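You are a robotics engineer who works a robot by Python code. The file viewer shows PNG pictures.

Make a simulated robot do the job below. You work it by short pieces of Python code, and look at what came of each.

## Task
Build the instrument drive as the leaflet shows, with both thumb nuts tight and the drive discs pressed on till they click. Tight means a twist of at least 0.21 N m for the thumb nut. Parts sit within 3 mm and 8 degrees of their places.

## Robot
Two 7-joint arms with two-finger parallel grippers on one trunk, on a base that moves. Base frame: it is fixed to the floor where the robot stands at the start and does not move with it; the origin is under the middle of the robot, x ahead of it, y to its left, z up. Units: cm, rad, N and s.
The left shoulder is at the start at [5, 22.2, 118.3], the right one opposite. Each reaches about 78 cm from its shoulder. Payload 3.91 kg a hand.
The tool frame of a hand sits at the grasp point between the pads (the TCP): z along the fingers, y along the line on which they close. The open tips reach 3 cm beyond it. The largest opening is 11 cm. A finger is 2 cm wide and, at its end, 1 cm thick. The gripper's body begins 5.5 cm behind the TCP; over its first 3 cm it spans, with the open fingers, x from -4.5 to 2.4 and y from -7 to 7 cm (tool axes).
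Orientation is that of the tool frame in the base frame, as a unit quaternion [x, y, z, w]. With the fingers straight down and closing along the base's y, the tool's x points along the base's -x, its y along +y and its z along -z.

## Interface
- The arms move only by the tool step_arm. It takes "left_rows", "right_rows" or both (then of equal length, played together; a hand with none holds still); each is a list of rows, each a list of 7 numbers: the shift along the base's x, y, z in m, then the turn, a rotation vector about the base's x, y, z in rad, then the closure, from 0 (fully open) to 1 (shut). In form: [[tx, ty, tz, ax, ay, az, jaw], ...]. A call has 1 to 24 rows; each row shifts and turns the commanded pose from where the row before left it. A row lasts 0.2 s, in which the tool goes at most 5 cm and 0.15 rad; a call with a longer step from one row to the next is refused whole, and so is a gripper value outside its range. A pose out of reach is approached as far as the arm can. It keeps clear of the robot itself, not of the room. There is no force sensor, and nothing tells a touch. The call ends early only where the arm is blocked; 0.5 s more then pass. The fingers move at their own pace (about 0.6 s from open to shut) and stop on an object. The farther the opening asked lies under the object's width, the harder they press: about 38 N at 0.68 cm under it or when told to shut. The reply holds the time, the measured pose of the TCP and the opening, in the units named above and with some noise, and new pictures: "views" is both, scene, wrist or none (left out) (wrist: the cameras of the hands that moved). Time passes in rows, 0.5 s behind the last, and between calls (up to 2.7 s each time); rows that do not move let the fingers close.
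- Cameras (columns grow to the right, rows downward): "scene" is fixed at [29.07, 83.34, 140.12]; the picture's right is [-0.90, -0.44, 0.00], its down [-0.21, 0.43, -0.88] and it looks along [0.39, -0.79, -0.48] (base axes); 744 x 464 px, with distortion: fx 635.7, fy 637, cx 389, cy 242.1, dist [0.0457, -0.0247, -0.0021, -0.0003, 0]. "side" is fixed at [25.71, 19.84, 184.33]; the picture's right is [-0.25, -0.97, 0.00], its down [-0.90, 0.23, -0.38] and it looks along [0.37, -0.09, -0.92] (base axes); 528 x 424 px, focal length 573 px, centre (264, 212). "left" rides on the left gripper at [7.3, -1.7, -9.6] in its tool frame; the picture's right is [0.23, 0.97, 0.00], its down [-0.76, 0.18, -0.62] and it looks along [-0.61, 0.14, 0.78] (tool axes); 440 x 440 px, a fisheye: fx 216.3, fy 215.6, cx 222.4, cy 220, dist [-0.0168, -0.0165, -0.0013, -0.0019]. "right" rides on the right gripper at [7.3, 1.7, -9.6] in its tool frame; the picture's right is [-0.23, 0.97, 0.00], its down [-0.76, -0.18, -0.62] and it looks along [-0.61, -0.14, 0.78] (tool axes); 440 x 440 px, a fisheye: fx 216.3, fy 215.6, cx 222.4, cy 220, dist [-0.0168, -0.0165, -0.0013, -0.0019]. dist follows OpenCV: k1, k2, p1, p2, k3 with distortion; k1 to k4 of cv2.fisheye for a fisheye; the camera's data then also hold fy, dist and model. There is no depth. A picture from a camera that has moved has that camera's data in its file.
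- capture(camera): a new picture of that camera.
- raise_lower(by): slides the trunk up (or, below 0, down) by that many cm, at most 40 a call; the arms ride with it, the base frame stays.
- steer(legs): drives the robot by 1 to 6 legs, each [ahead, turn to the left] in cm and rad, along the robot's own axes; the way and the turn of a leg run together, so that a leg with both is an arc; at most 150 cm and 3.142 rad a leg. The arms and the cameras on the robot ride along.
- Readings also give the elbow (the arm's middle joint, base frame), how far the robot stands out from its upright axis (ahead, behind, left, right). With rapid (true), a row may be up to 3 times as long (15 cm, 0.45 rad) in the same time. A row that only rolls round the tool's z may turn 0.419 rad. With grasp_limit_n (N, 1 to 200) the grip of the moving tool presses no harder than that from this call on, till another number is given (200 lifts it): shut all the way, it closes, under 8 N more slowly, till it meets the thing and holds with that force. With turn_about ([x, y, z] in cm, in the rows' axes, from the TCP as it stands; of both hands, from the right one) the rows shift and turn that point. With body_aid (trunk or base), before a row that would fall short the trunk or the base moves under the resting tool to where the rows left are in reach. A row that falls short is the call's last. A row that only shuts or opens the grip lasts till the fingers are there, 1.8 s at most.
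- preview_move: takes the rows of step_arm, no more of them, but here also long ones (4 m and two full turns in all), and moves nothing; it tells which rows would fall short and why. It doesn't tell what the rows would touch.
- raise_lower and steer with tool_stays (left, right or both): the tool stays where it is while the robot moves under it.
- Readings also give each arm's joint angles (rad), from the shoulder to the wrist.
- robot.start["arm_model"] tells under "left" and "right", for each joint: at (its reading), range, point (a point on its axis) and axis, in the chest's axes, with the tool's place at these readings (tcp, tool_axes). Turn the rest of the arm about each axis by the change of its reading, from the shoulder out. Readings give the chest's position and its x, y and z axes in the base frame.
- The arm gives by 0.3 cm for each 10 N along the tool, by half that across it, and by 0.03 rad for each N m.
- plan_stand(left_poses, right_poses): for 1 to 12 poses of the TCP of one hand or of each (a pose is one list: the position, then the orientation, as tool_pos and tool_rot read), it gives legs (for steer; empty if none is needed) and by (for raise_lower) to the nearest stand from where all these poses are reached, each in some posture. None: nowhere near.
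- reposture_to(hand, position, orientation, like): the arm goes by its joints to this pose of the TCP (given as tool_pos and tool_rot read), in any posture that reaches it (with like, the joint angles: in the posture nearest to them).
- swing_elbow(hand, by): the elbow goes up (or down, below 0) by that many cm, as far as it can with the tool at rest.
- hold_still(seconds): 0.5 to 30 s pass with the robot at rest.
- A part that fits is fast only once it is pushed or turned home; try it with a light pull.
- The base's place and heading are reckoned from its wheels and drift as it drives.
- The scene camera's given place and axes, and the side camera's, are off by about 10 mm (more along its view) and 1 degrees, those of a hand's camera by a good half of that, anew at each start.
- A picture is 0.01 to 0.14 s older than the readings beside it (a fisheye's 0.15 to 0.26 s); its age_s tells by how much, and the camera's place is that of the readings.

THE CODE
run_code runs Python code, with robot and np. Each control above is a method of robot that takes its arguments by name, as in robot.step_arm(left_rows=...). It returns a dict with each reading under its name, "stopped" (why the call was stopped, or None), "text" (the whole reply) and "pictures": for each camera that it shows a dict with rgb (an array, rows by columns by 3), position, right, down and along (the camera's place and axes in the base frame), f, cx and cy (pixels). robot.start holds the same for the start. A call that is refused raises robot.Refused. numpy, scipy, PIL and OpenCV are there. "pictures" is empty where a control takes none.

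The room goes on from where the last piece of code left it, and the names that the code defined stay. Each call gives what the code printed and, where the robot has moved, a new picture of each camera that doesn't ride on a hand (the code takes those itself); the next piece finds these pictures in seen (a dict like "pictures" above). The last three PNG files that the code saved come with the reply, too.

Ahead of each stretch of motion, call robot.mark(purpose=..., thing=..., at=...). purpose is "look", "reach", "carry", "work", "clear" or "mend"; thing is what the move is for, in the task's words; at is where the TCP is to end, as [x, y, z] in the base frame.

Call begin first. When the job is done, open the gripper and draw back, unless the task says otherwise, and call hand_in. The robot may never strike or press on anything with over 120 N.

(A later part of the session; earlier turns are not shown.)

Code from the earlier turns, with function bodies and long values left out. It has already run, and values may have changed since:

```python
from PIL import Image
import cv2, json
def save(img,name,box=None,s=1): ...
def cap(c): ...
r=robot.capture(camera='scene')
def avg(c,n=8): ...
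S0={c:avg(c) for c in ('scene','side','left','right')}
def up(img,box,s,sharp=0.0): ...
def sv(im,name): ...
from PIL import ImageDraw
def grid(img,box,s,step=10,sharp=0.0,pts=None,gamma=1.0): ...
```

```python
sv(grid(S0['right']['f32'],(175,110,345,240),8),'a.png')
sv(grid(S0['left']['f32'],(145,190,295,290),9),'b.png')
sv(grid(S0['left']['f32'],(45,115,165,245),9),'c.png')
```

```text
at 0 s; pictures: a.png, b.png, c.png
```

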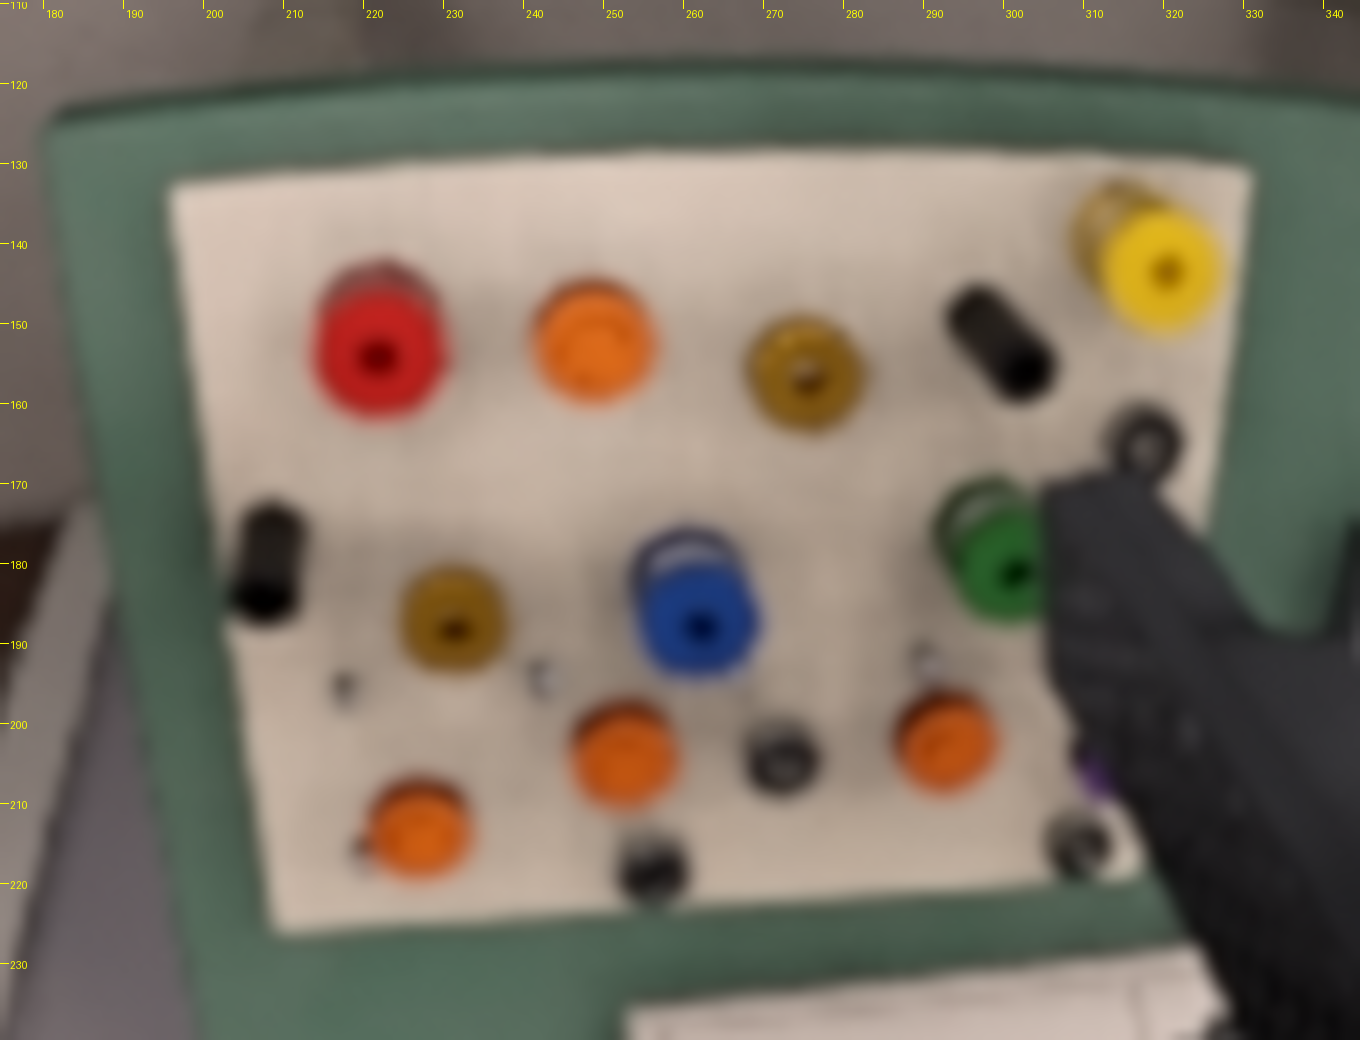

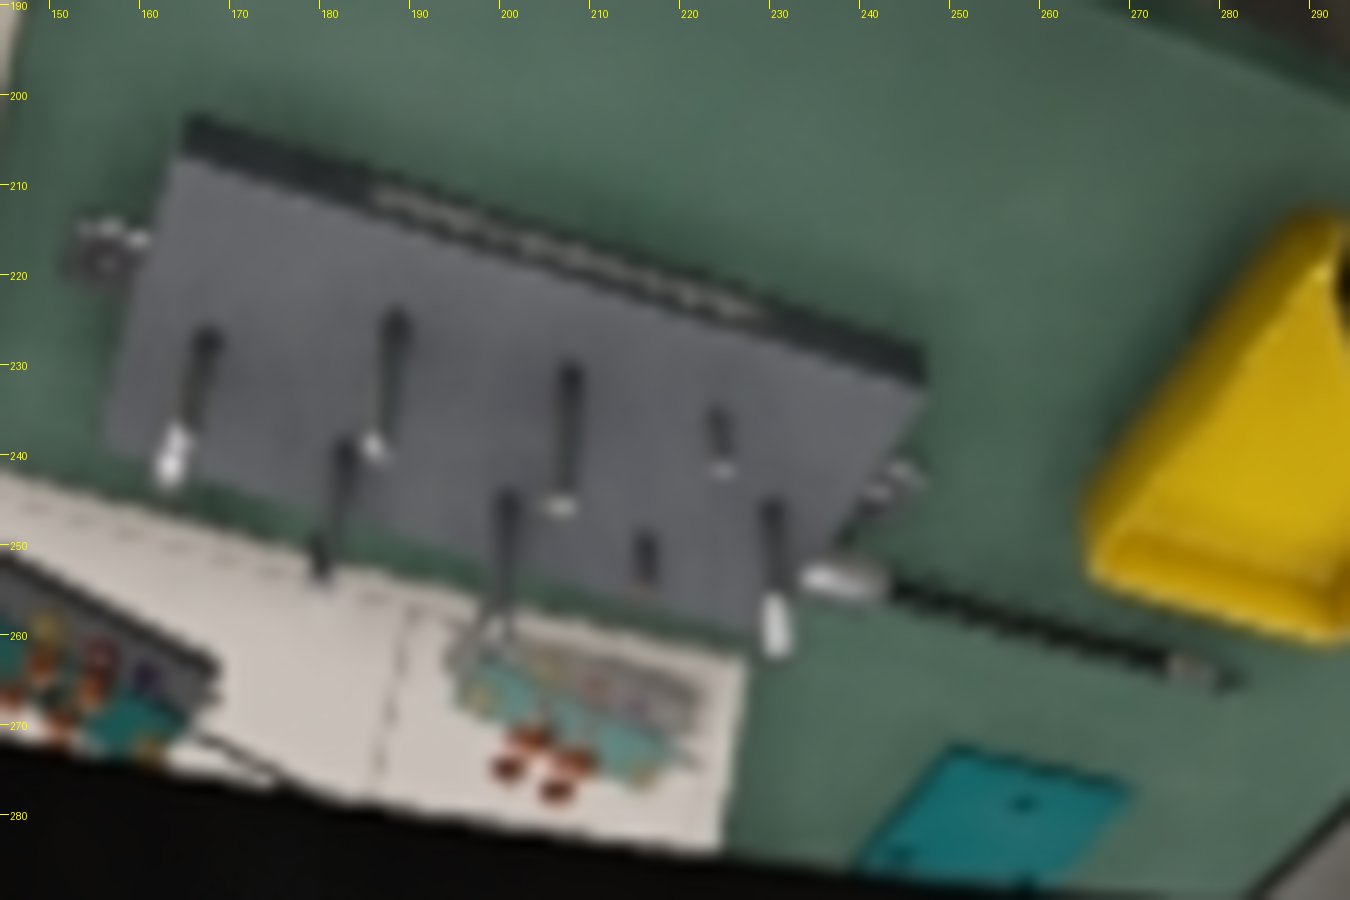

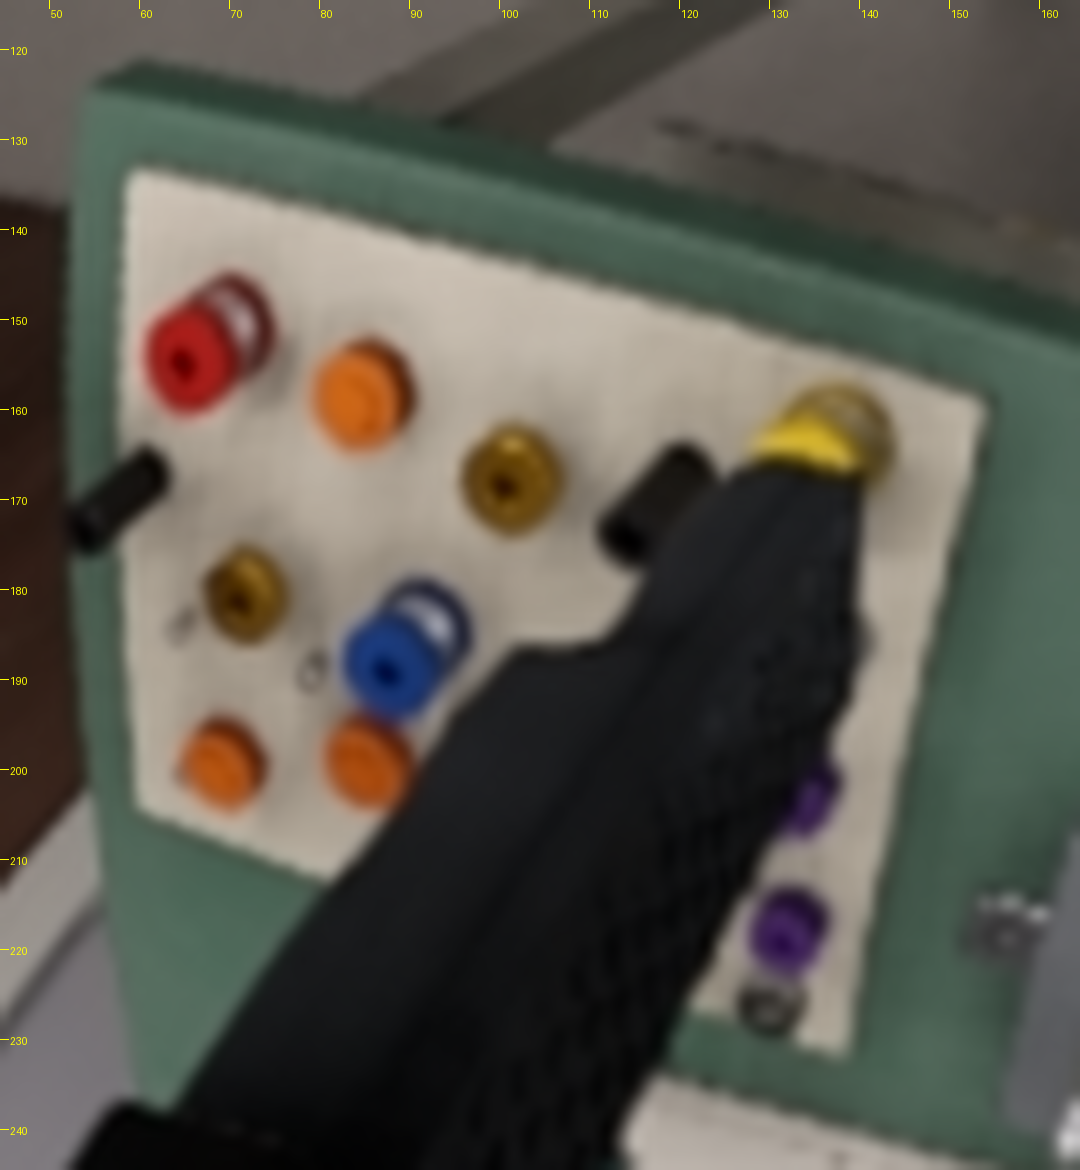

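```python
sv(grid(S0['scene']['f32'],(100,315,265,420),8),'a.png')
sv(grid(S0['side']['f32'],(70,100,145,215),10),'b.png')
sv(grid(S0['scene']['f32'],(420,200,625,320),7),'c.png')
```

```text
at 0 s; pictures: a.png, b.png, c.png
```

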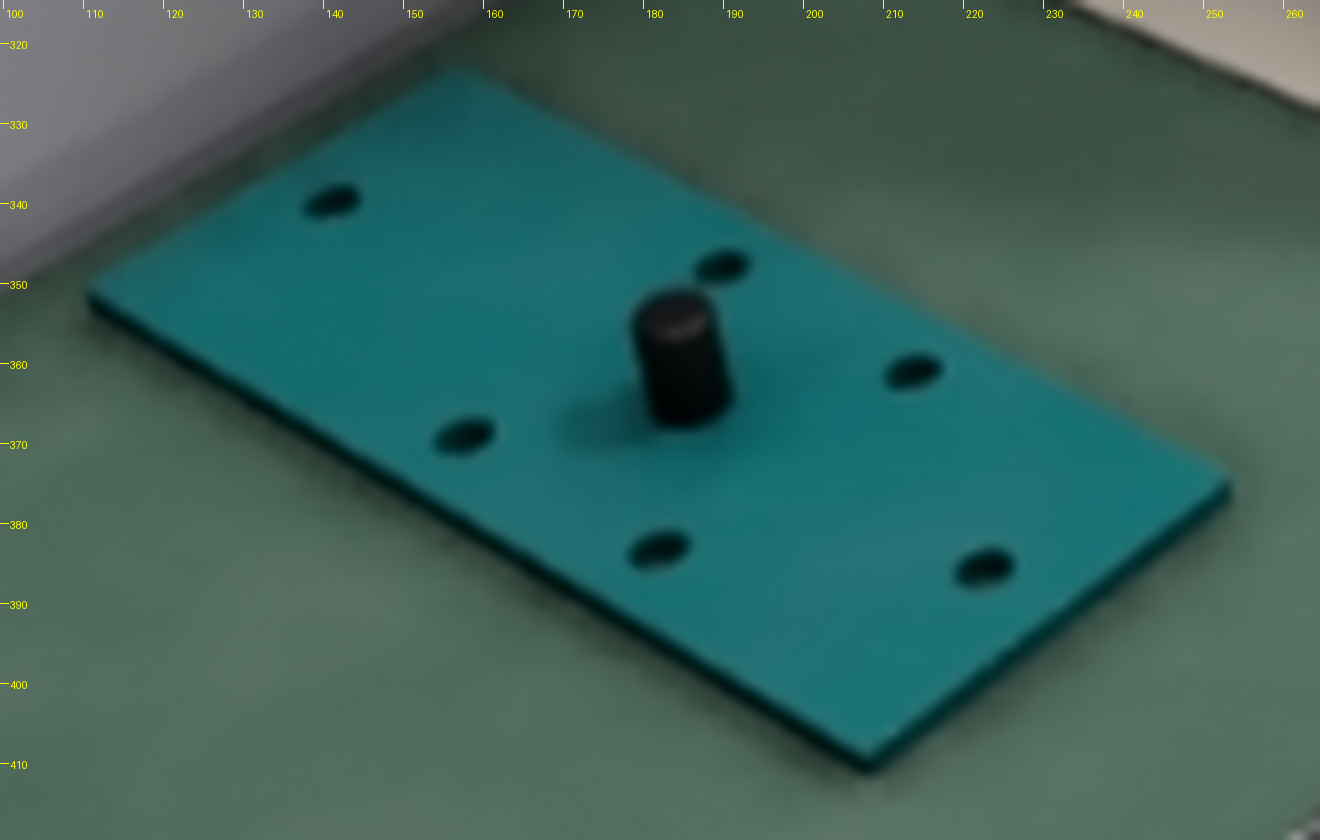

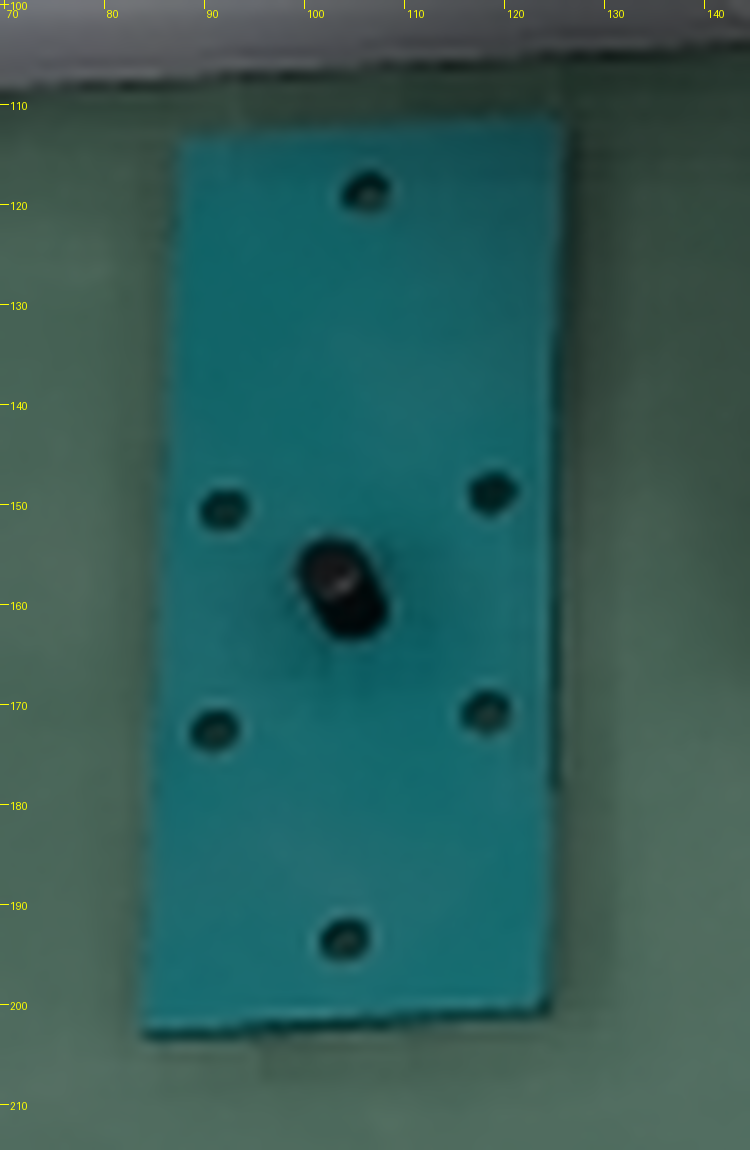

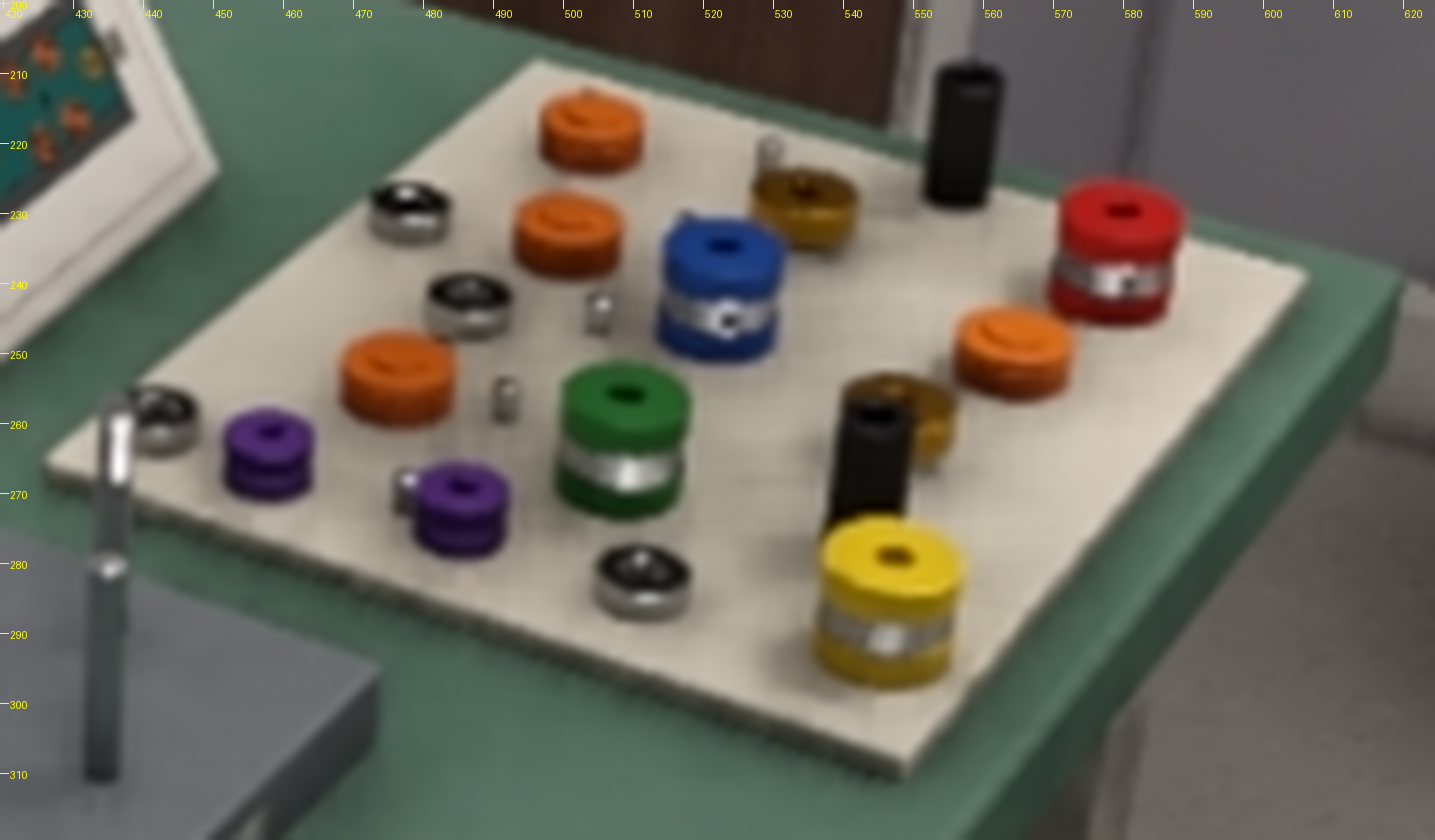

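```python
from scipy.spatial.transform import Rotation as Ro
from scipy.optimize import least_squares
def camR(p):
    R=np.array([p['right'],p['down'],p['along']],float).T
    U,_,Vt=np.linalg.svd(R); return U@Vt
def intr(p):
    return dict(fx=p['f'],fy=p.get('fy',p['f']),cx=p['cx'],cy=p['cy'],dist=p.get('dist',None),model=p.get('model','pin'))
K={c:intr(S0[c]) for c in S0}
def projc(k,X):
    X=np.atleast_2d(X)
    if k['model']=='fisheye':
        r=np.hypot(X[:,0],X[:,1])+1e-12; th=np.arctan2(r,X[:,2]); d=k['dist']; t2=th*th
        td=th*(1+t2*(d[0]+t2*(d[1]+t2*(d[2]+t2*d[3]))))
        x=X[:,0]/r*td;y=X[:,1]/r*td
    else:
        x=X[:,0]/X[:,2];y=X[:,1]/X[:,2]
        if k['model']=='radial':
            k1,k2,p1,p2,k3=k['dist'];r2=x*x+y*y;f=1+r2*(k1+r2*(k2+r2*k3))
            x,y=x*f+2*p1*x*y+p2*(r2+2*x*x),y*f+p1*(r2+2*y*y)+2*p2*x*y
    return np.stack([k['fx']*x+k['cx'],k['fy']*y+k['cy']],1)
def proj(k,R,t,X): return projc(k,(np.atleast_2d(X)-t)@R)
def rayc(k,uv):
    uv=np.atleast_2d(uv).astype(float)
    x=(uv[:,0]-k['cx'])/k['fx'];y=(uv[:,1]-k['cy'])/k['fy']
    if k['model']=='fisheye':
        td=np.hypot(x,y)+1e-12;th=td.copy();d=k['dist']
        for i in range(30):
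            t2=th*th; th=td/(1+t2*(d[0]+t2*(d[1]+t2*(d[2]+t2*d[3]))))
        return np.stack([x/td*np.sin(th),y/td*np.sin(th),np.cos(th)],1)
    if k['model']=='radial':
        k1,k2,p1,p2,k3=k['dist'];x0,y0=x.copy(),y.copy()
        for i in range(30):
            r2=x*x+y*y;f=1+r2*(k1+r2*(k2+r2*k3))
            x,y=(x0-2*p1*x*y-p2*(r2+2*x*x))/f,(y0-p1*(r2+2*y*y)-2*p2*x*y)/f
    v=np.stack([x,y,np.ones_like(x)],1); return v/np.linalg.norm(v,axis=1,keepdims=True)
def onplane(k,R,t,uv,z):
    d=rayc(k,uv)@R.T; return t+d*((z-t[2])/d[:,2])[:,None]
def Z(box,s): return lambda X,Y:(box[0]+(X+0.5)/s-0.5,box[1]+(Y+0.5)/s-0.5)
obs={}
def add(c,z,d):
    for n,(X,Y) in d.items(): obs.setdefault(n,{})[c]=z(X,Y)
add('scene',Z((320,250),8),dict(bBL=(76,735),bFL=(603,978),bFR=(1233,362),bBR=(750,187),
   sL_b=(408,778),sBL_b=(525,519),sBR_b=(676,393),sFL_b=(769,620),sFR_b=(916,486),iF_b=(634,745),
   sL_t=(405,497),sBL_t=(523,275),sBR_t=(679,155),sFL_t=(773,369),sFR_t=(923,241),iF_t=(636,639),sR_t=(934,66)))
add('side',Z((155,200),9),dict(bBL=(160,172),bBR=(1178,99),bFR=(1231,601),bFL=(172,683),
   sL_b=(279,410),sBL_b=(621,262),sBR_b=(856,245),sFL_b=(636,506),sFR_b=(874,492),iF_b=(423,522),iB_b=(410,277),sR_b=(1094,350),
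   sL_t=(241,320),sBL_t=(606,168),sBR_t=(854,154),sFL_t=(620,423),sFR_t=(871,407),iF_t=(416,492),iB_t=(404,243),sR_t=(1100,250)))
add('left',Z((145,190),9),dict(bFR=(178,156),bFL=(927,388),bBR=(100,440),sR_b=(208,338),sFR_b=(397,322),sFL_b=(571,374),iF_b=(717,414),sL_b=(772,510),iB_b=(645,541),sBL_b=(508,498),sBR_b=(346,450),
   sR_t=(168,477),sL_t=(778,648),iF_t=(724,468),sFL_t=(562,507),sFR_t=(376,452),cvNR=(952,746),cvNL=(1136,787),cvH0=(1023,803)))
add('scene',Z((420,200),7),dict(mBL=(44,460),mBR=(535,58),mFR=(1309,272),mFL=(905,764),red=(1122,210),blue=(723,246),green=(626,394),yellow=(894,556),
   id1=(271,431),id2=(464,486),nut1=(805,190),sp1=(970,73),sp2=(877,412),d1=(592,112),d2=(569,211),d3=(399,353),d4=(1015,327),be1=(162,403),be2=(411,198),be3=(469,291),be4=(642,565)))
add('side',Z((305,190),8),dict(mBL=(53,143),mBR=(1125,68),mFR=(1315,967),mFL=(161,1057),red=(1124,791),blue=(746,496),green=(406,569),yellow=(316,927),
   id1=(170,311),id2=(212,510),nut1=(987,479),nut2=(658,768),sp1=(1227,535),sp2=(484,808),d1=(987,208),d2=(769,308),d3=(388,327),d4=(883,794),be1=(163,187),be2=(698,154),be3=(576,303),be4=(234,710)))
add('right',Z((175,110),8),dict(mFR=(168,186),mFL=(1254,170),mBR=(274,936),red=(378,357),blue=(700,626),green=(1015,572),yellow=(1166,271),nut1=(455,626),nut2=(809,378),sp1=(264,597),sp2=(1025,371),
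   d1=(420,837),d2=(625,765),d3=(947,746),d4=(595,349),be2=(654,876),be3=(784,763),be4=(1146,446),be1=(1081,850)))
add('left',Z((45,115),9),dict(mFR=(128,168),mFL=(989,402),mBR=(135,806),mBL=(848,1057),red=(183,362),blue=(386,672),nut1=(238,598),nut2=(505,485),id1=(784,941),d4=(353,404),d1=(216,771)))
add('scene',Z((100,315),8),dict(cvH0=(984,567),cvH5=(332,201),cvH1=(913,371),cvH2=(659,549),cvH3=(722,266),cvH4=(464,436),cvNR=(1231,478),cvNL=(870,757),cvFL=(86,288),cvFR=(459,62),knob=(674,313)))
add('side',Z((70,100),10),dict(cvH0=(344,938),cvH5=(366,191),cvH1=(486,711),cvH2=(215,730),cvH3=(492,492),cvH4=(224,509),cvNR=(548,1000),cvNL=(140,1028),cvFL=(178,136),cvFR=(562,114),knob=(332,569)))
cams=['scene','side','left','right']
C0={c:(camR(S0[c]),S0[c]['position'].copy()) for c in cams}
def tri(o,C):
    A=np.zeros((3,3));b=np.zeros(3)
    for c,uv in o.items():
        R,t=C[c];d=(rayc(K[c],uv)@R.T)[0];M=np.eye(3)-np.outer(d,d);A+=M;b+=M@t
    return np.linalg.solve(A,b)
names=[n for n in obs if len(obs[n])>1]
X0=np.array([tri(obs[n],C0) for n in names])
def unpack(x):
    C={}
    for i,c in enumerate(cams):
        C[c]=(Ro.from_rotvec(x[6*i:6*i+3]).as_matrix()@C0[c][0],C0[c][1]+x[6*i+3:6*i+6])
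    return C,x[24:].reshape(-1,3)
def res(x):
    C,X=unpack(x);r=[]
    for n,Xp in zip(names,X):
        for c,uv in obs[n].items(): r+=list((proj(K[c],*C[c],Xp)[0]-uv)/0.35)
    for i,c in enumerate(cams):
        s=1 if i<2 else 0.55
        r+=list(x[6*i:6*i+3]/(0.012*s))+list(x[6*i+3:6*i+6]/(0.7*s))
    for grp in (['bBL','bFL','bFR','bBR','sL_b','sBL_b','sBR_b','sFL_b','sFR_b','iF_b','sR_b','iB_b'],['mBL','mBR','mFL','mFR'],['cvH0','cvH1','cvH2','cvH3','cvH4','cvH5']):
        zz=np.array([X[names.index(n),2] for n in grp]); r+=list((zz-zz.mean())/0.03)
    return np.array(r)
sol=least_squares(res,np.r_[np.zeros(24),X0.ravel()],loss='soft_l1')
C1,X1=unpack(sol.x); M=dict(zip(names,X1))
print(np.round(sol.x[:24].reshape(4,6),4))
for n in names: print(n,np.round(M[n],2),{c:tuple(np.round(proj(K[c],*C1[c],M[n])[0]-uv,1)) for c,uv in obs[n].items()})
```

```text
t64(-0.1)), 'side': (np.float64(-0.1), np.float64(-0.1)), 'left': (np.float64(0.2), np.float64(0.3))}
bFR [52.65  7.41 87.44] {'scene': (np.float64(0.0), np.float64(-0.1)), 'side': (np.float64(-0.3), np.float64(0.1)), 'left': (np.float64(-0.2), np.float64(0.0))}
bBR [63.2   5.78 87.44] {'scene': (np.float64(0.1), np.float64(0.0)), 'side': (np.float64(-0.1), np.float64(0.0)), 'left': (np.float64(-0.2), np.float64(0.3))}
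sL_b [60.84 24.82 87.45] {'scene': (np.float64(0.0), np.float64(-0.1)), 'side': (np.float64(-0.2), np.float64(-0.1)), 'left': (np.float64(-0.0), np.float64(-0.8))}
sBL_b [62.32 17.54 87.45] {'scene': (np.float64(-0.1), np.float64(-0.1)), 'side': (np.float64(-0.0), np.float64(0.0)), 'left': (np.float64(-0.0), np.float64(-0.2))}
sBR_b [61.57 12.84 87.45] {'scene': (np.float64(-0.2), np.float64(-0.0)), 'side': (np.float64(0.1), np.float64(0.1)), 'left': (np.float64(0.1), np.float64(-0.2))}
sFL_b [57.23 18.34 87.45] {'scene': (np.float64(-0.1), np.float64(-0.1)), 'side': (np.float64(-0.2), np.float64(0.0)), 'left': (np.float64(-0.1), np.float64(-0.5))}
sFR_b [56.45 13.64 87.45] {'scene': (np.float64(-0.1), np.float64(0.0)), 'side': (np.float64(0.2), np.float64(-0.1)), 'left': (np.float64(0.2), np.float64(-0.7))}
iF_b [57.85 22.46 87.45] {'scene': (np.float64(-0.1), np.float64(0.0)), 'side': (np.float64(-0.0), np.float64(0.1)), 'left': (np.float64(-0.1), np.float64(-0.1))}
sL_t [60.73 24.84 93.11] {'scene': (np.float64(0.2), np.float64(0.2)), 'side': (np.float64(0.1), np.float64(-0.3)), 'left': (np.float64(0.2), np.float64(0.5))}
sBL_t [62.3  17.54 92.61] {'scene': (np.float64(-0.1), np.float64(-0.0)), 'side': (np.float64(0.1), np.float64(0.1))}
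sBR_t [61.51 12.85 92.61] {'scene': (np.float64(-0.1), np.float64(-0.0)), 'side': (np.float64(0.0), np.float64(0.1))}
sFL_t [57.21 18.35 92.64] {'scene': (np.float64(0.0), np.float64(0.1)), 'side': (np.float64(-0.1), np.float64(0.1)), 'left': (np.float64(-0.1), np.float64(0.1))}
sFR_t [56.43 13.67 92.66] {'scene': (np.float64(0.0), np.float64(0.1)), 'side': (np.float64(0.0), np.float64(0.0)), 'left': (np.float64(-0.0), np.float64(0.2))}
iF_t [57.77 22.48 89.67] {'scene': (np.float64(0.1), np.float64(0.0)), 'side': (np.float64(-0.4), np.float64(-0.0)), 'left': (np.float64(-0.7), np.float64(0.0))}
sR_t [58.31  8.73 93.06] {'scene': (np.float64(-0.1), np.float64(0.1)), 'side': (np.float64(0.3), np.float64(0.3)), 'left': (np.float64(0.1), np.float64(0.5))}
iB_b [63.01 21.71 87.45] {'side': (np.float64(0.1), np.float64(-0.2)), 'left': (np.float64(0.2), np.float64(-0.5))}
sR_b [58.36  8.71 87.45] {'side': (np.float64(0.0), np.float64(-0.2)), 'left': (np.float64(0.1), np.float64(-0.3))}
cvNR [72.87 34.4  85.73] {'left': (np.float64(-0.2), np.float64(0.5)), 'scene': (np.float64(-0.0), np.float64(0.1)), 'side': (np.float64(0.0), np.float64(0.2))}
cvNL [73.95 41.84 85.8 ] {'left': (np.float64(0.0), np.float64(0.6)), 'scene': (np.float64(-0.1), np.float64(0.0)), 'side': (np.float64(0.3), np.float64(0.4))}
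cvH0 [74.97 37.9  85.91] {'left': (np.float64(0.1), np.float64(-0.3)), 'scene': (np.float64(-0.0), np.float64(0.0)), 'side': (np.float64(0.1), np.float64(-0.1))}
mBL [63.22  0.77 86.1 ] {'scene': (np.float64(-0.1), np.float64(-0.1)), 'side': (np.float64(-0.2), np.float64(0.1)), 'left': (np.float64(-0.3), np.float64(-0.3))}
mBR [ 59.35 -24.39  86.1 ] {'scene': (np.float64(-0.1), np.float64(-0.1)), 'side': (np.float64(0.0), np.float64(-0.1)), 'right': (np.float64(-0.1), np.float64(-0.9)), 'left': (np.float64(0.3), np.float64(0.1))}
mFR [ 38.22 -21.03  86.1 ] {'scene': (np.float64(0.1), np.float64(-0.0)), 'side': (np.float64(0.1), np.float64(-0.2)), 'right': (np.float64(0.1), np.float64(0.0)), 'left': (np.float64(0.2), np.float64(-0.2))}
mFL [42.13  4.1  86.09] {'scene': (np.float64(0.1), np.float64(-0.4)), 'side': (np.float64(-0.3), np.float64(-0.2)), 'right': (np.float64(-0.3), np.float64(-0.4)), 'left': (np.float64(0.2), np.float64(0.1))}
red [ 42.42 -17.28  88.72] {'scene': (np.float64(-0.1), np.float64(-0.0)), 'side': (np.float64(0.0), np.float64(-0.1)), 'right': (np.float64(0.0), np.float64(-0.1)), 'left': (np.float64(-0.0), np.float64(-0.1))}
blue [ 50.67 -11.47  88.68] {'scene': (np.float64(0.1), np.float64(-0.1)), 'side': (np.float64(-0.0), np.float64(-0.2)), 'right': (np.float64(-0.0), np.float64(-0.1)), 'left': (np.float64(0.1), np.float64(-0.1))}
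green [50.73 -3.65 88.7 ] {'scene': (np.float64(-0.1), np.float64(-0.1)), 'side': (np.float64(-0.0), np.float64(0.0)), 'right': (np.float64(-0.0), np.float64(-0.1))}
yellow [43.56  0.51 88.71] {'scene': (np.float64(0.0), np.float64(0.0)), 'side': (np.float64(0.0), np.float64(0.0)), 'right': (np.float64(0.0), np.float64(0.0))}
id1 [58.1  -0.51 87.5 ] {'scene': (np.float64(-0.1), np.float64(0.0)), 'side': (np.float64(0.0), np.float64(0.1)), 'left': (np.float64(-0.0), np.float64(0.1))}
id2 [53.33 -0.13 87.51] {'scene': (np.float64(-0.1), np.float64(-0.0)), 'side': (np.float64(0.0), np.float64(0.1))}
nut1 [ 50.06 -17.22  87.54] {'scene': (np.float64(0.1), np.float64(0.1)), 'side': (np.float64(0.0), np.float64(0.0)), 'right': (np.float64(-0.1), np.float64(-0.0)), 'left': (np.float64(0.1), np.float64(0.4))}
sp1 [ 47.1  -21.04  89.74] {'scene': (np.float64(0.0), np.float64(0.0)), 'side': (np.float64(-0.1), np.float64(0.1)), 'right': (np.float64(-0.1), np.float64(0.1))}
sp2 [45.04 -3.47 89.77] {'scene': (np.float64(0.1), np.float64(0.0)), 'side': (np.float64(-0.1), np.float64(-0.2)), 'right': (np.float64(-0.0), np.float64(-0.1))}
d1 [ 56.29 -19.49  87.33] {'scene': (np.float64(0.1), np.float64(0.2)), 'side': (np.float64(-0.1), np.float64(0.2)), 'right': (np.float64(-0.1), np.float64(0.2)), 'left': (np.float64(-0.0), np.float64(0.2))}
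d2 [ 55.13 -13.81  87.44] {'scene': (np.float64(0.1), np.float64(0.1)), 'side': (np.float64(0.0), np.float64(-0.2)), 'right': (np.float64(0.0), np.float64(0.0))}
d3 [56.63 -5.27 87.4 ] {'scene': (np.float64(0.1), np.float64(0.3)), 'side': (np.float64(0.2), np.float64(0.1)), 'right': (np.float64(0.2), np.float64(0.7))}
d4 [ 43.78 -12.63  87.46] {'scene': (np.float64(0.0), np.float64(0.2)), 'side': (np.float64(0.1), np.float64(-0.1)), 'right': (np.float64(0.2), np.float64(-0.0)), 'left': (np.float64(-0.2), np.float64(0.0))}
be1 [61.17 -1.29 87.06] {'scene': (np.float64(-0.4), np.float64(-0.1)), 'side': (np.float64(0.2), np.float64(0.3)), 'right': (np.float64(0.1), np.float64(-0.1))}
be2 [ 59.22 -13.57  87.02] {'scene': (np.float64(-0.1), np.float64(-0.0)), 'side': (np.float64(0.1), np.float64(-0.0)), 'right': (np.float64(0.0), np.float64(-0.1))}
be3 [56.36 -9.69 86.96] {'scene': (np.float64(0.0), np.float64(-0.0)), 'side': (np.float64(-0.1), np.float64(0.1)), 'right': (np.float64(-0.1), np.float64(0.1))}
be4 [48.93  0.55 86.99] {'scene': (np.float64(0.1), np.float64(0.1)), 'side': (np.float64(0.1), np.float64(0.1)), 'right': (np.float64(0.1), np.float64(0.5))}
nut2 [45.41 -7.98 87.54] {'side': (np.float64(-0.0), np.float64(0.1)), 'right': (np.float64(-0.0), np.float64(0.1)), 'left': (np.float64(0.0), np.float64(0.0))}
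cvH5 [91.02 35.38 85.9 ] {'scene': (np.float64(0.0), np.float64(-0.0)), 'side': (np.float64(-0.0), np.float64(0.0))}
cvH1 [79.06 34.66 85.91] {'scene': (np.float64(-0.0), np.float64(0.0)), 'side': (np.float64(0.0), np.float64(0.0))}
cvH2 [79.85 39.75 85.9 ] {'scene': (np.float64(0.0), np.float64(0.0)), 'side': (np.float64(-0.0), np.float64(-0.0))}
cvH3 [83.75 33.89 85.91] {'scene': (np.float64(0.0), np.float64(0.0)), 'side': (np.float64(-0.0), np.float64(-0.0))}
cvH4 [84.56 39.02 85.9 ] {'scene': (np.float64(0.1), np.float64(-0.1)), 'side': (np.float64(-0.1), np.float64(-0.0))}
cvFL [93.1  38.84 85.84] {'scene': (np.float64(-0.2), np.float64(-0.1)), 'side': (np.float64(0.2), np.float64(0.3))}
cvFR [92.   31.36 85.83] {'scene': (np.float64(0.1), np.float64(0.1)), 'side': (np.float64(-0.1), np.float64(-0.2))}
knob [81.76 36.82 87.76] {'scene': (np.float64(0.2), np.float64(0.1)), 'side': (np.float64(-0.1), np.float64(-0.3))}
at 0 s; pictures: none, as the robot has not moved
```

```python
np.set_printoptions(precision=3,suppress=True,linewidth=160)
print(sol.x[:24].reshape(4,6))
for n in ['bBL','bFL','bFR','bBR']: print(n,M[n])
u=(M['bBL']+M['bFL']-M['bBR']-M['bFR']);u[2]=0;u/=np.linalg.norm(u); v=np.array([u[1],-u[0],0])
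print('u',u,'v',v,np.degrees(np.arctan2(v[1],v[0])))
c=(M['bBL']+M['bFL']+M['bBR']+M['bFR'])/4
for n in names:
    if n[0] in 'bsi' and n not in('blue','sp1','sp2','id1','id2') and not n.startswith('be'): print(n,np.round([(M[n]-c)@v,(M[n]-c)@u,M[n][2]-c[2]],2))
a=M['cvH5']-M['cvH0'];print('cover len',np.linalg.norm(a));a/=np.linalg.norm(a);b=np.array([-a[1],a[0],0]);print(np.degrees(np.arctan2(a[1],a[0])))
cc=(M['cvH5']+M['cvH0'])/2
for n in names:
    if n.startswith('cv') or n=='knob': print(n,np.round([(M[n]-cc)@a,(M[n]-cc)@b,M[n][2]-cc[2]],2))
# sizes from scene picture (px widths)
def size(n,w,c='scene'):
    R,t=C1[c]; return w*((M[n]-t)@R[:,2])/K[c]['fx']
for n,w in dict(red=124/7,blue=122/7,green=129/7,yellow=142/7,id1=90/7,id2=95/7,nut1=106/7,sp1=69/7,sp2=77/7,d1=104/7,d3=116/7,be4=97/7,be3=87/7,sFL_t=43/8,sL_t=45/8,iF_t=32/8,knob=86/8).items(): print(n,round(size(n,w),2))
print('table',onplane(K['scene'],*C1['scene'],[395.4,383.7],85.5), M['bFL'])
print(robot.start['arm_model']['right']['range'])
```

```text
[[ 0.014 -0.001 -0.003  0.043 -0.144  0.649]
 [-0.009  0.008  0.016  0.014 -0.007  0.45 ]
 [ 0.001 -0.     0.005  0.379 -0.121 -0.192]
 [ 0.005  0.002 -0.004 -0.432  0.176 -0.089]]
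bBL [66.36  26.224 87.443]
bFL [55.79  27.845 87.435]
bFR [52.654  7.411 87.441]
bBR [63.2    5.776 87.443]
u [0.152 0.988 0.   ] v [ 0.988 -0.152  0.   ] -8.754820017034834
bBL [ 5.35 10.34  0.  ]
bFL [-5.35 10.34 -0.01]
bFR [ -5.34 -10.34   0.  ]
bBR [  5.34 -10.35   0.  ]
sL_b [0.1  8.12 0.01]
sBL_b [2.67 1.15 0.01]
sBR_b [ 2.65 -3.61  0.01]
sFL_b [-2.48  1.16  0.01]
sFR_b [-2.54 -3.6   0.01]
iF_b [-2.49  5.33  0.01]
sL_t [-0.01  8.12  5.67]
sBL_t [2.66 1.14 5.17]
sBR_t [ 2.59 -3.62  5.17]
sFL_t [-2.5   1.17  5.2 ]
sFR_t [-2.55 -3.57  5.22]
iF_t [-2.57  5.34  2.23]
sR_t [ 0.05 -8.17  5.61]
iB_b [2.72 5.37 0.01]
sR_b [ 0.1  -8.18  0.01]
cover len 16.24200567985188
-8.916237760115083
cvNR [-9.65 -3.78 -0.17]
cvNL [-9.75  3.73 -0.11]
cvH0 [-8.12 -0.    0.  ]
cvH5 [ 8.12  0.   -0.  ]
cvH1 [-3.58 -2.57 -0.  ]
cvH2 [-3.59  2.58 -0.  ]
cvH3 [ 1.17 -2.6  -0.  ]
cvH4 [ 1.18  2.59 -0.01]
cvFL [ 9.64  3.74 -0.07]
cvFR [ 9.72 -3.82 -0.08]
knob [-1.25 -0.02  1.85]
red 3.04
blue 2.96
green 2.95
yellow 3.05
id1 2.08
id2 2.15
nut1 2.68
sp1 1.76
sp2 1.71
d1 2.73
d3 2.76
be4 2.15
be3 2.14
sFL_t 0.72
sL_t 0.72
iF_t 0.53
knob 1.4
table [[55.752 27.86  85.5  ]] [55.79  27.845 87.435]
[[-1.15192, 2.96706], [-0.40143, 2.56563], [-2.56563, 2.56563], [0.03491, 2.51327], [-2.86234, 2.86234], [-2.00713, 2.00713], [-3.00197, 3.00197]]
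at 0 s; pictures: none, as the robot has not moved
```

```python
ps=[cap('right') for i in range(10)]
print(np.array([np.r_[p['position'],p['right'],p['along']] for p in ps]))
print(np.std([p['rgb'].astype(float) for p in ps],0).mean())
def qdown(yaw): # tool fingers down, yaw about base z (0 = closing along y, camera towards the robot)
    return (Ro.from_euler('z',yaw)*Ro.from_quat([0,1,0,0])).as_quat()
def pose(p,yaw): return [float(a) for a in p]+[float(a) for a in qdown(yaw)]
y0=np.radians(-8.75)
L=[pose([81.76,36.82,89],y0-np.pi/4),pose([81.76,36.82,99],y0-np.pi/4),pose([59.3,15.6,95],y0+np.pi/4),pose([59.3,15.6,102],y0+np.pi/4)]
Rr=[pose([42.4,-17.3,89.5],y0),pose([47.1,-21,90],y0),pose([43.5,0.5,90],y0),pose([63,21.7,90],y0),pose([60.8,24.8,100],y0),pose([61.2,-1.3,89.5],y0)]
r=robot.plan_stand(left_poses=L,right_poses=Rr); print(r['text'])
sv(up(S0['scene']['f32'],(400,200,744,464),3),'a.png')
```

```text
[[ 29.9   -14.44  123.82    0.226   0.974  -0.001   0.607  -0.141  -0.782]
 [ 29.9   -14.44  123.82    0.226   0.974  -0.001   0.607  -0.141  -0.782]
 [ 29.9   -14.44  123.82    0.226   0.974  -0.001   0.607  -0.141  -0.782]
 [ 29.9   -14.44  123.82    0.226   0.974  -0.001   0.607  -0.141  -0.782]
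 [ 29.9   -14.44  123.82    0.226   0.974  -0.001   0.607  -0.141  -0.782]
 [ 29.9   -14.44  123.82    0.226   0.974  -0.001   0.607  -0.141  -0.782]
 [ 29.9   -14.44  123.82    0.226   0.974  -0.001   0.607  -0.141  -0.782]
 [ 29.9   -14.44  123.82    0.226   0.974  -0.001   0.607  -0.141  -0.782]
 [ 29.9   -14.44  123.82    0.226   0.974  -0.001   0.607  -0.141  -0.782]
 [ 29.9   -14.44  123.82    0.226   0.974  -0.001   0.607  -0.141  -0.782]]
5.25830457400679
legs: [[0.0, 0.785], [31.82, 0.0], [0.0, -1.047]]
by: 0.0
at 0 s; pictures: scene, side, a.png
```

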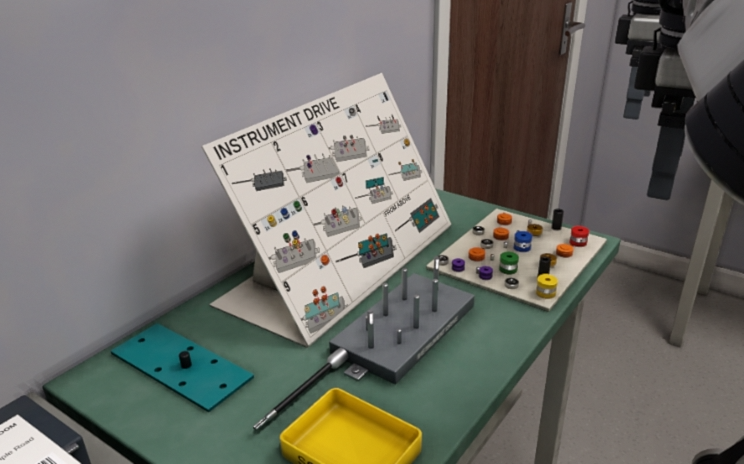

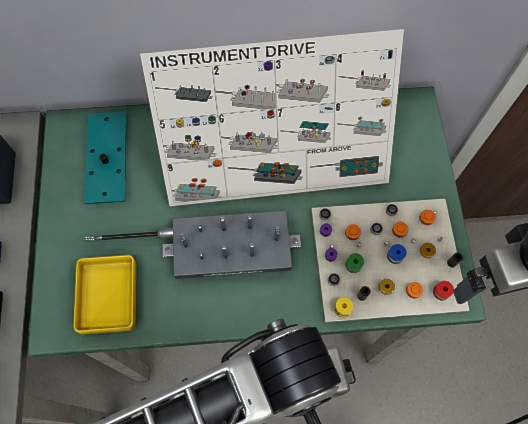

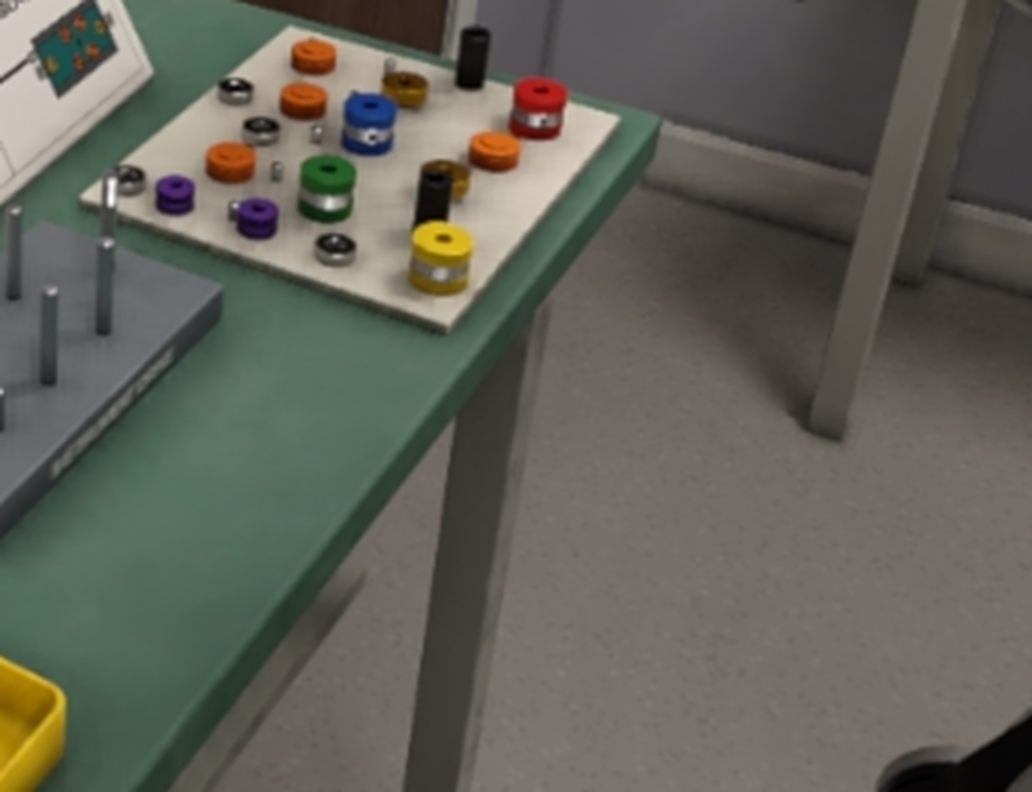

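```python
sv(grid(S0['left']['f32'],(100,0,320,200),6,gamma=0.6),'a.png')
sv(grid(S0['right']['f32'],(170,0,440,160),5,gamma=0.6),'b.png')
lf={'lBL':dict(scene=(308.3,345),side=(169.2,205.8)),'lBR':dict(scene=(450.8,223.3),side=(388.6,182.3)),'lTL':dict(scene=(202.5,145.3),side=(139.8,53.3)),'lTR':dict(scene=(381.8,72.3),side=(403.6,28.6))}
for n,o in lf.items(): M[n]=tri(o,C1); print(n,M[n],np.round([(M[n]-c)@v,(M[n]-c)@u],2))
for uv in [(29,354),(483,321),(433,86),(46,113)]:
    p=onplane(K['side'],*C1['side'],uv,85.5)[0];print(uv,p,p@v,p@u)
```

```text
lBL [69.661 26.426 85.857] [ 8.58 11.05]
lBR [ 64.962 -15.048  85.921] [ 10.25 -30.66]
lTL [ 84.453  24.731 111.63 ] [23.46 11.62]
lTR [ 79.771 -16.685 111.637] [ 25.13 -30.02]
(29, 354) [48.432 54.166 85.5  ] 39.62313950970286 60.906859633564295
(483, 321) [ 35.952 -22.957  85.5  ] 39.027748216164554 -17.217559616928103
(433, 86) [ 83.885 -30.941  85.5  ] 87.61702160797884 -17.812834337219904
(46, 113) [95.292 46.951 85.5  ] 87.03582390070602 60.908228229228
at 0 s; pictures: a.png, b.png
```

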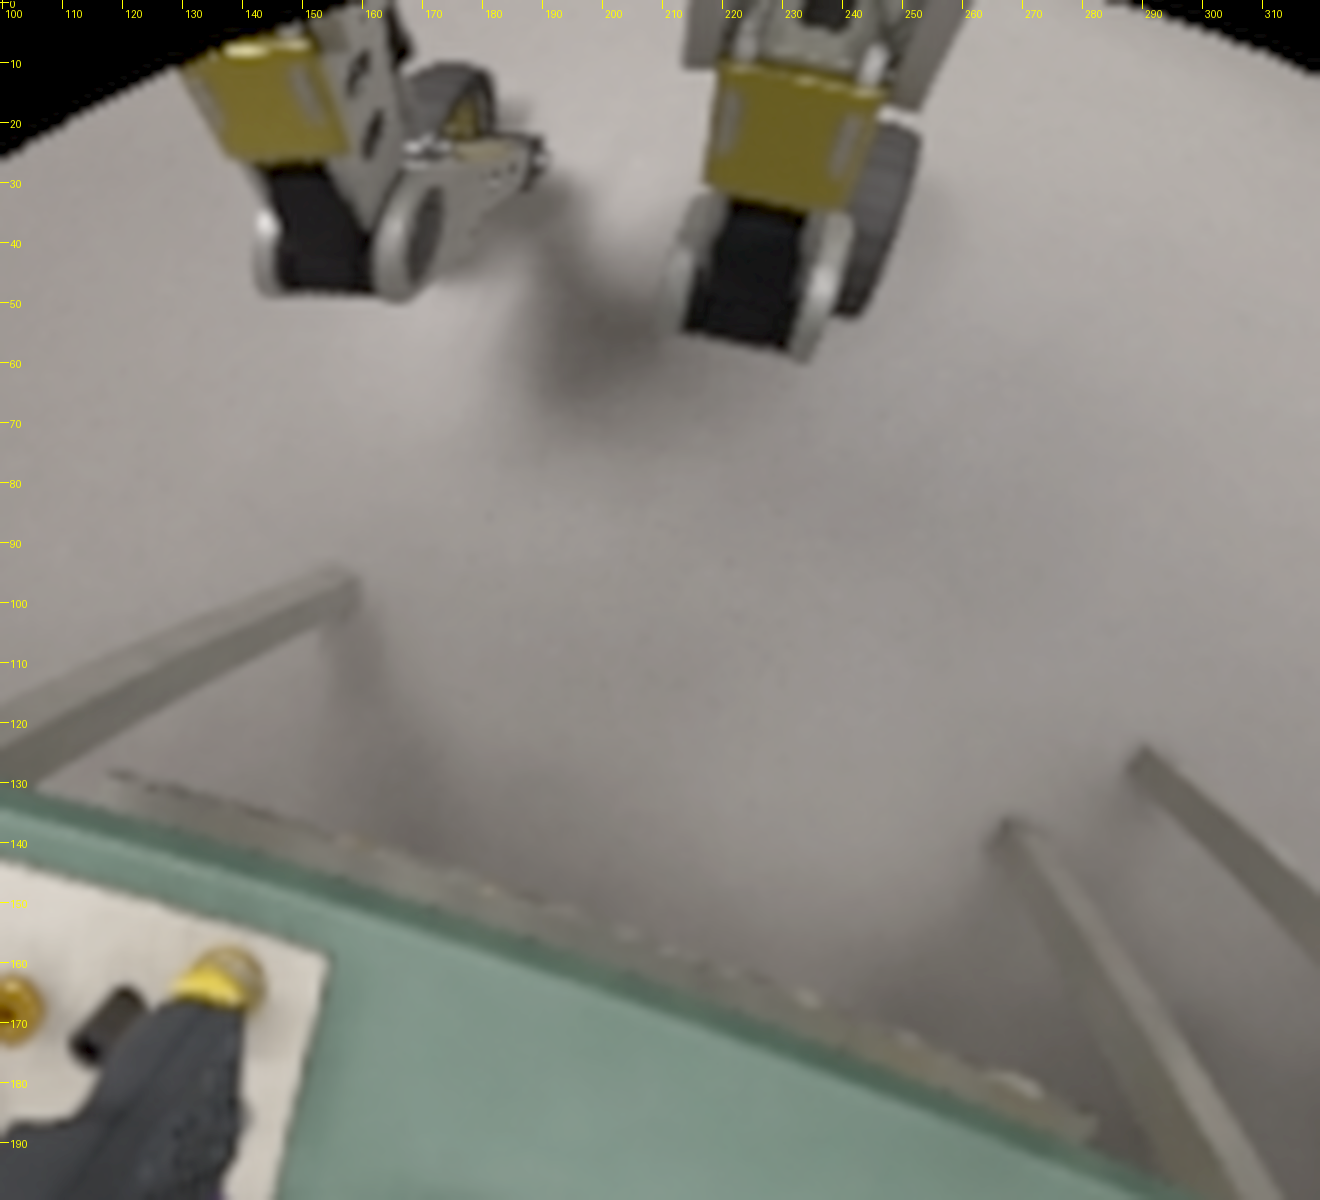

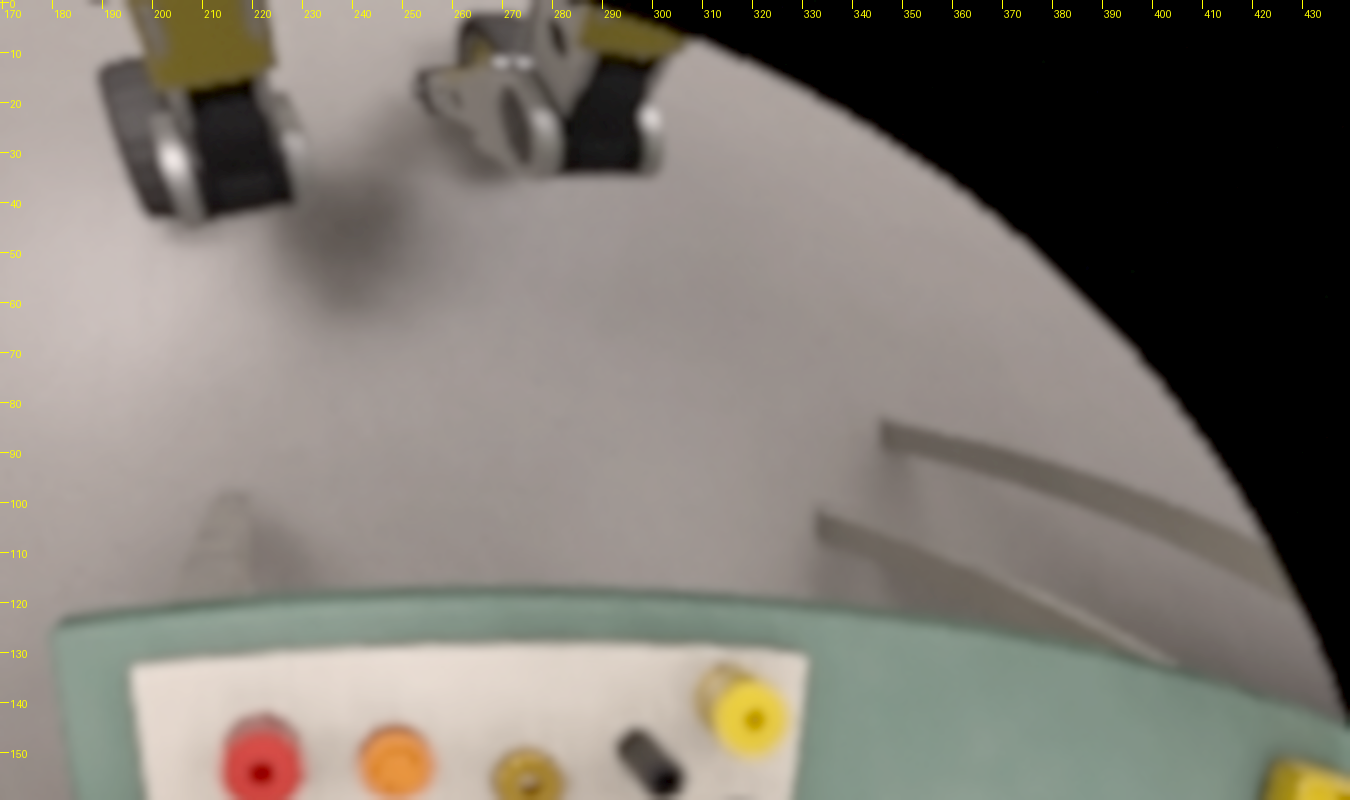

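```python
print('knee R',tri(dict(left=(153,48),right=(218,41.5)),C1))
print('knee L',tri(dict(left=(223,56.5),right=(289,34)),C1))
print('thigh R',tri(dict(left=(148,26),right=(212,15)),C1))
print('thigh L',tri(dict(left=(229,33),right=(295,11)),C1))
for uv in [(157,96),(268,137),(290,125)]: print('leg',onplane(K['left'],*C1['left'],uv,0))
print('bar',[onplane(K['left'],*C1['left'],uv,z)[0] for uv in [(180,147),(233,165)] for z in (20,40,60)])
print('bar',[onplane(K['scene'],*C1['scene'],uv,z)[0] for uv in [(521,391),(466,464)] for z in (20,40,60)])
AM=robot.start['arm_model']
def fk(side,q,full=False):
    m=AM[side]; R=np.eye(3); t=np.zeros(3); pts=[];ax=[]
    for i in range(7):
        a=R@np.array(m['axis'][i]); a/=np.linalg.norm(a); p=R@np.array(m['point'][i])+t
        pts.append(p);ax.append(a)
        Ri=Ro.from_rotvec(a*(q[i]-m['at'][i])).as_matrix()
        R=Ri@R; t=Ri@(t-p)+p
    T=np.array(m['tool_axes']).T; U,_,Vt=np.linalg.svd(T);T=U@Vt
    if full: return R@np.array(m['tcp'])+t,R@T,np.array(pts),np.array(ax)
    return R@np.array(m['tcp'])+t,R@T
for s in ('left','right'):
    p,R,pts,ax=fk(s,AM[s]['at'],True); print(s,p,np.linalg.norm(pts[3]-pts[1]),np.linalg.norm(pts[5]-pts[3]),np.linalg.norm(p-pts[5]))
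```

```text
knee R [ 15.942 -12.266  48.38 ]
knee L [15.812 12.272 47.074]
thigh R [  8.796 -11.931  60.293]
thigh L [ 8.839 12.27  59.419]
leg [[ 41.073 -20.226   0.   ]]
leg [[52.182 49.186  0.   ]]
leg [[40.543 59.796  0.   ]]
bar [array([63.548,  1.116, 20.   ]), array([55.983,  3.483, 40.   ]), array([48.417,  5.849, 60.   ]), array([67.666, 30.387, 20.   ]), array([59.324, 27.235, 40.   ]), array([50.983, 24.083, 60.   ])]
bar [array([ 55.321, -49.992,  20.   ]), array([ 50.981, -27.935,  40.   ]), array([46.641, -5.878, 60.   ]), array([ 60.194, -20.   ,  20.   ]), array([55.047, -2.91 , 40.   ]), array([49.9 , 14.18, 60.  ])]
left [30.47 15.4  -1.63] 29.83130235172444 28.863121799278748 19.000026315771247
right [ 37.02 -16.05  -4.11] 29.824612319357986 28.8639030624758 19.0
at 0 s; pictures: none, as the robot has not moved
```

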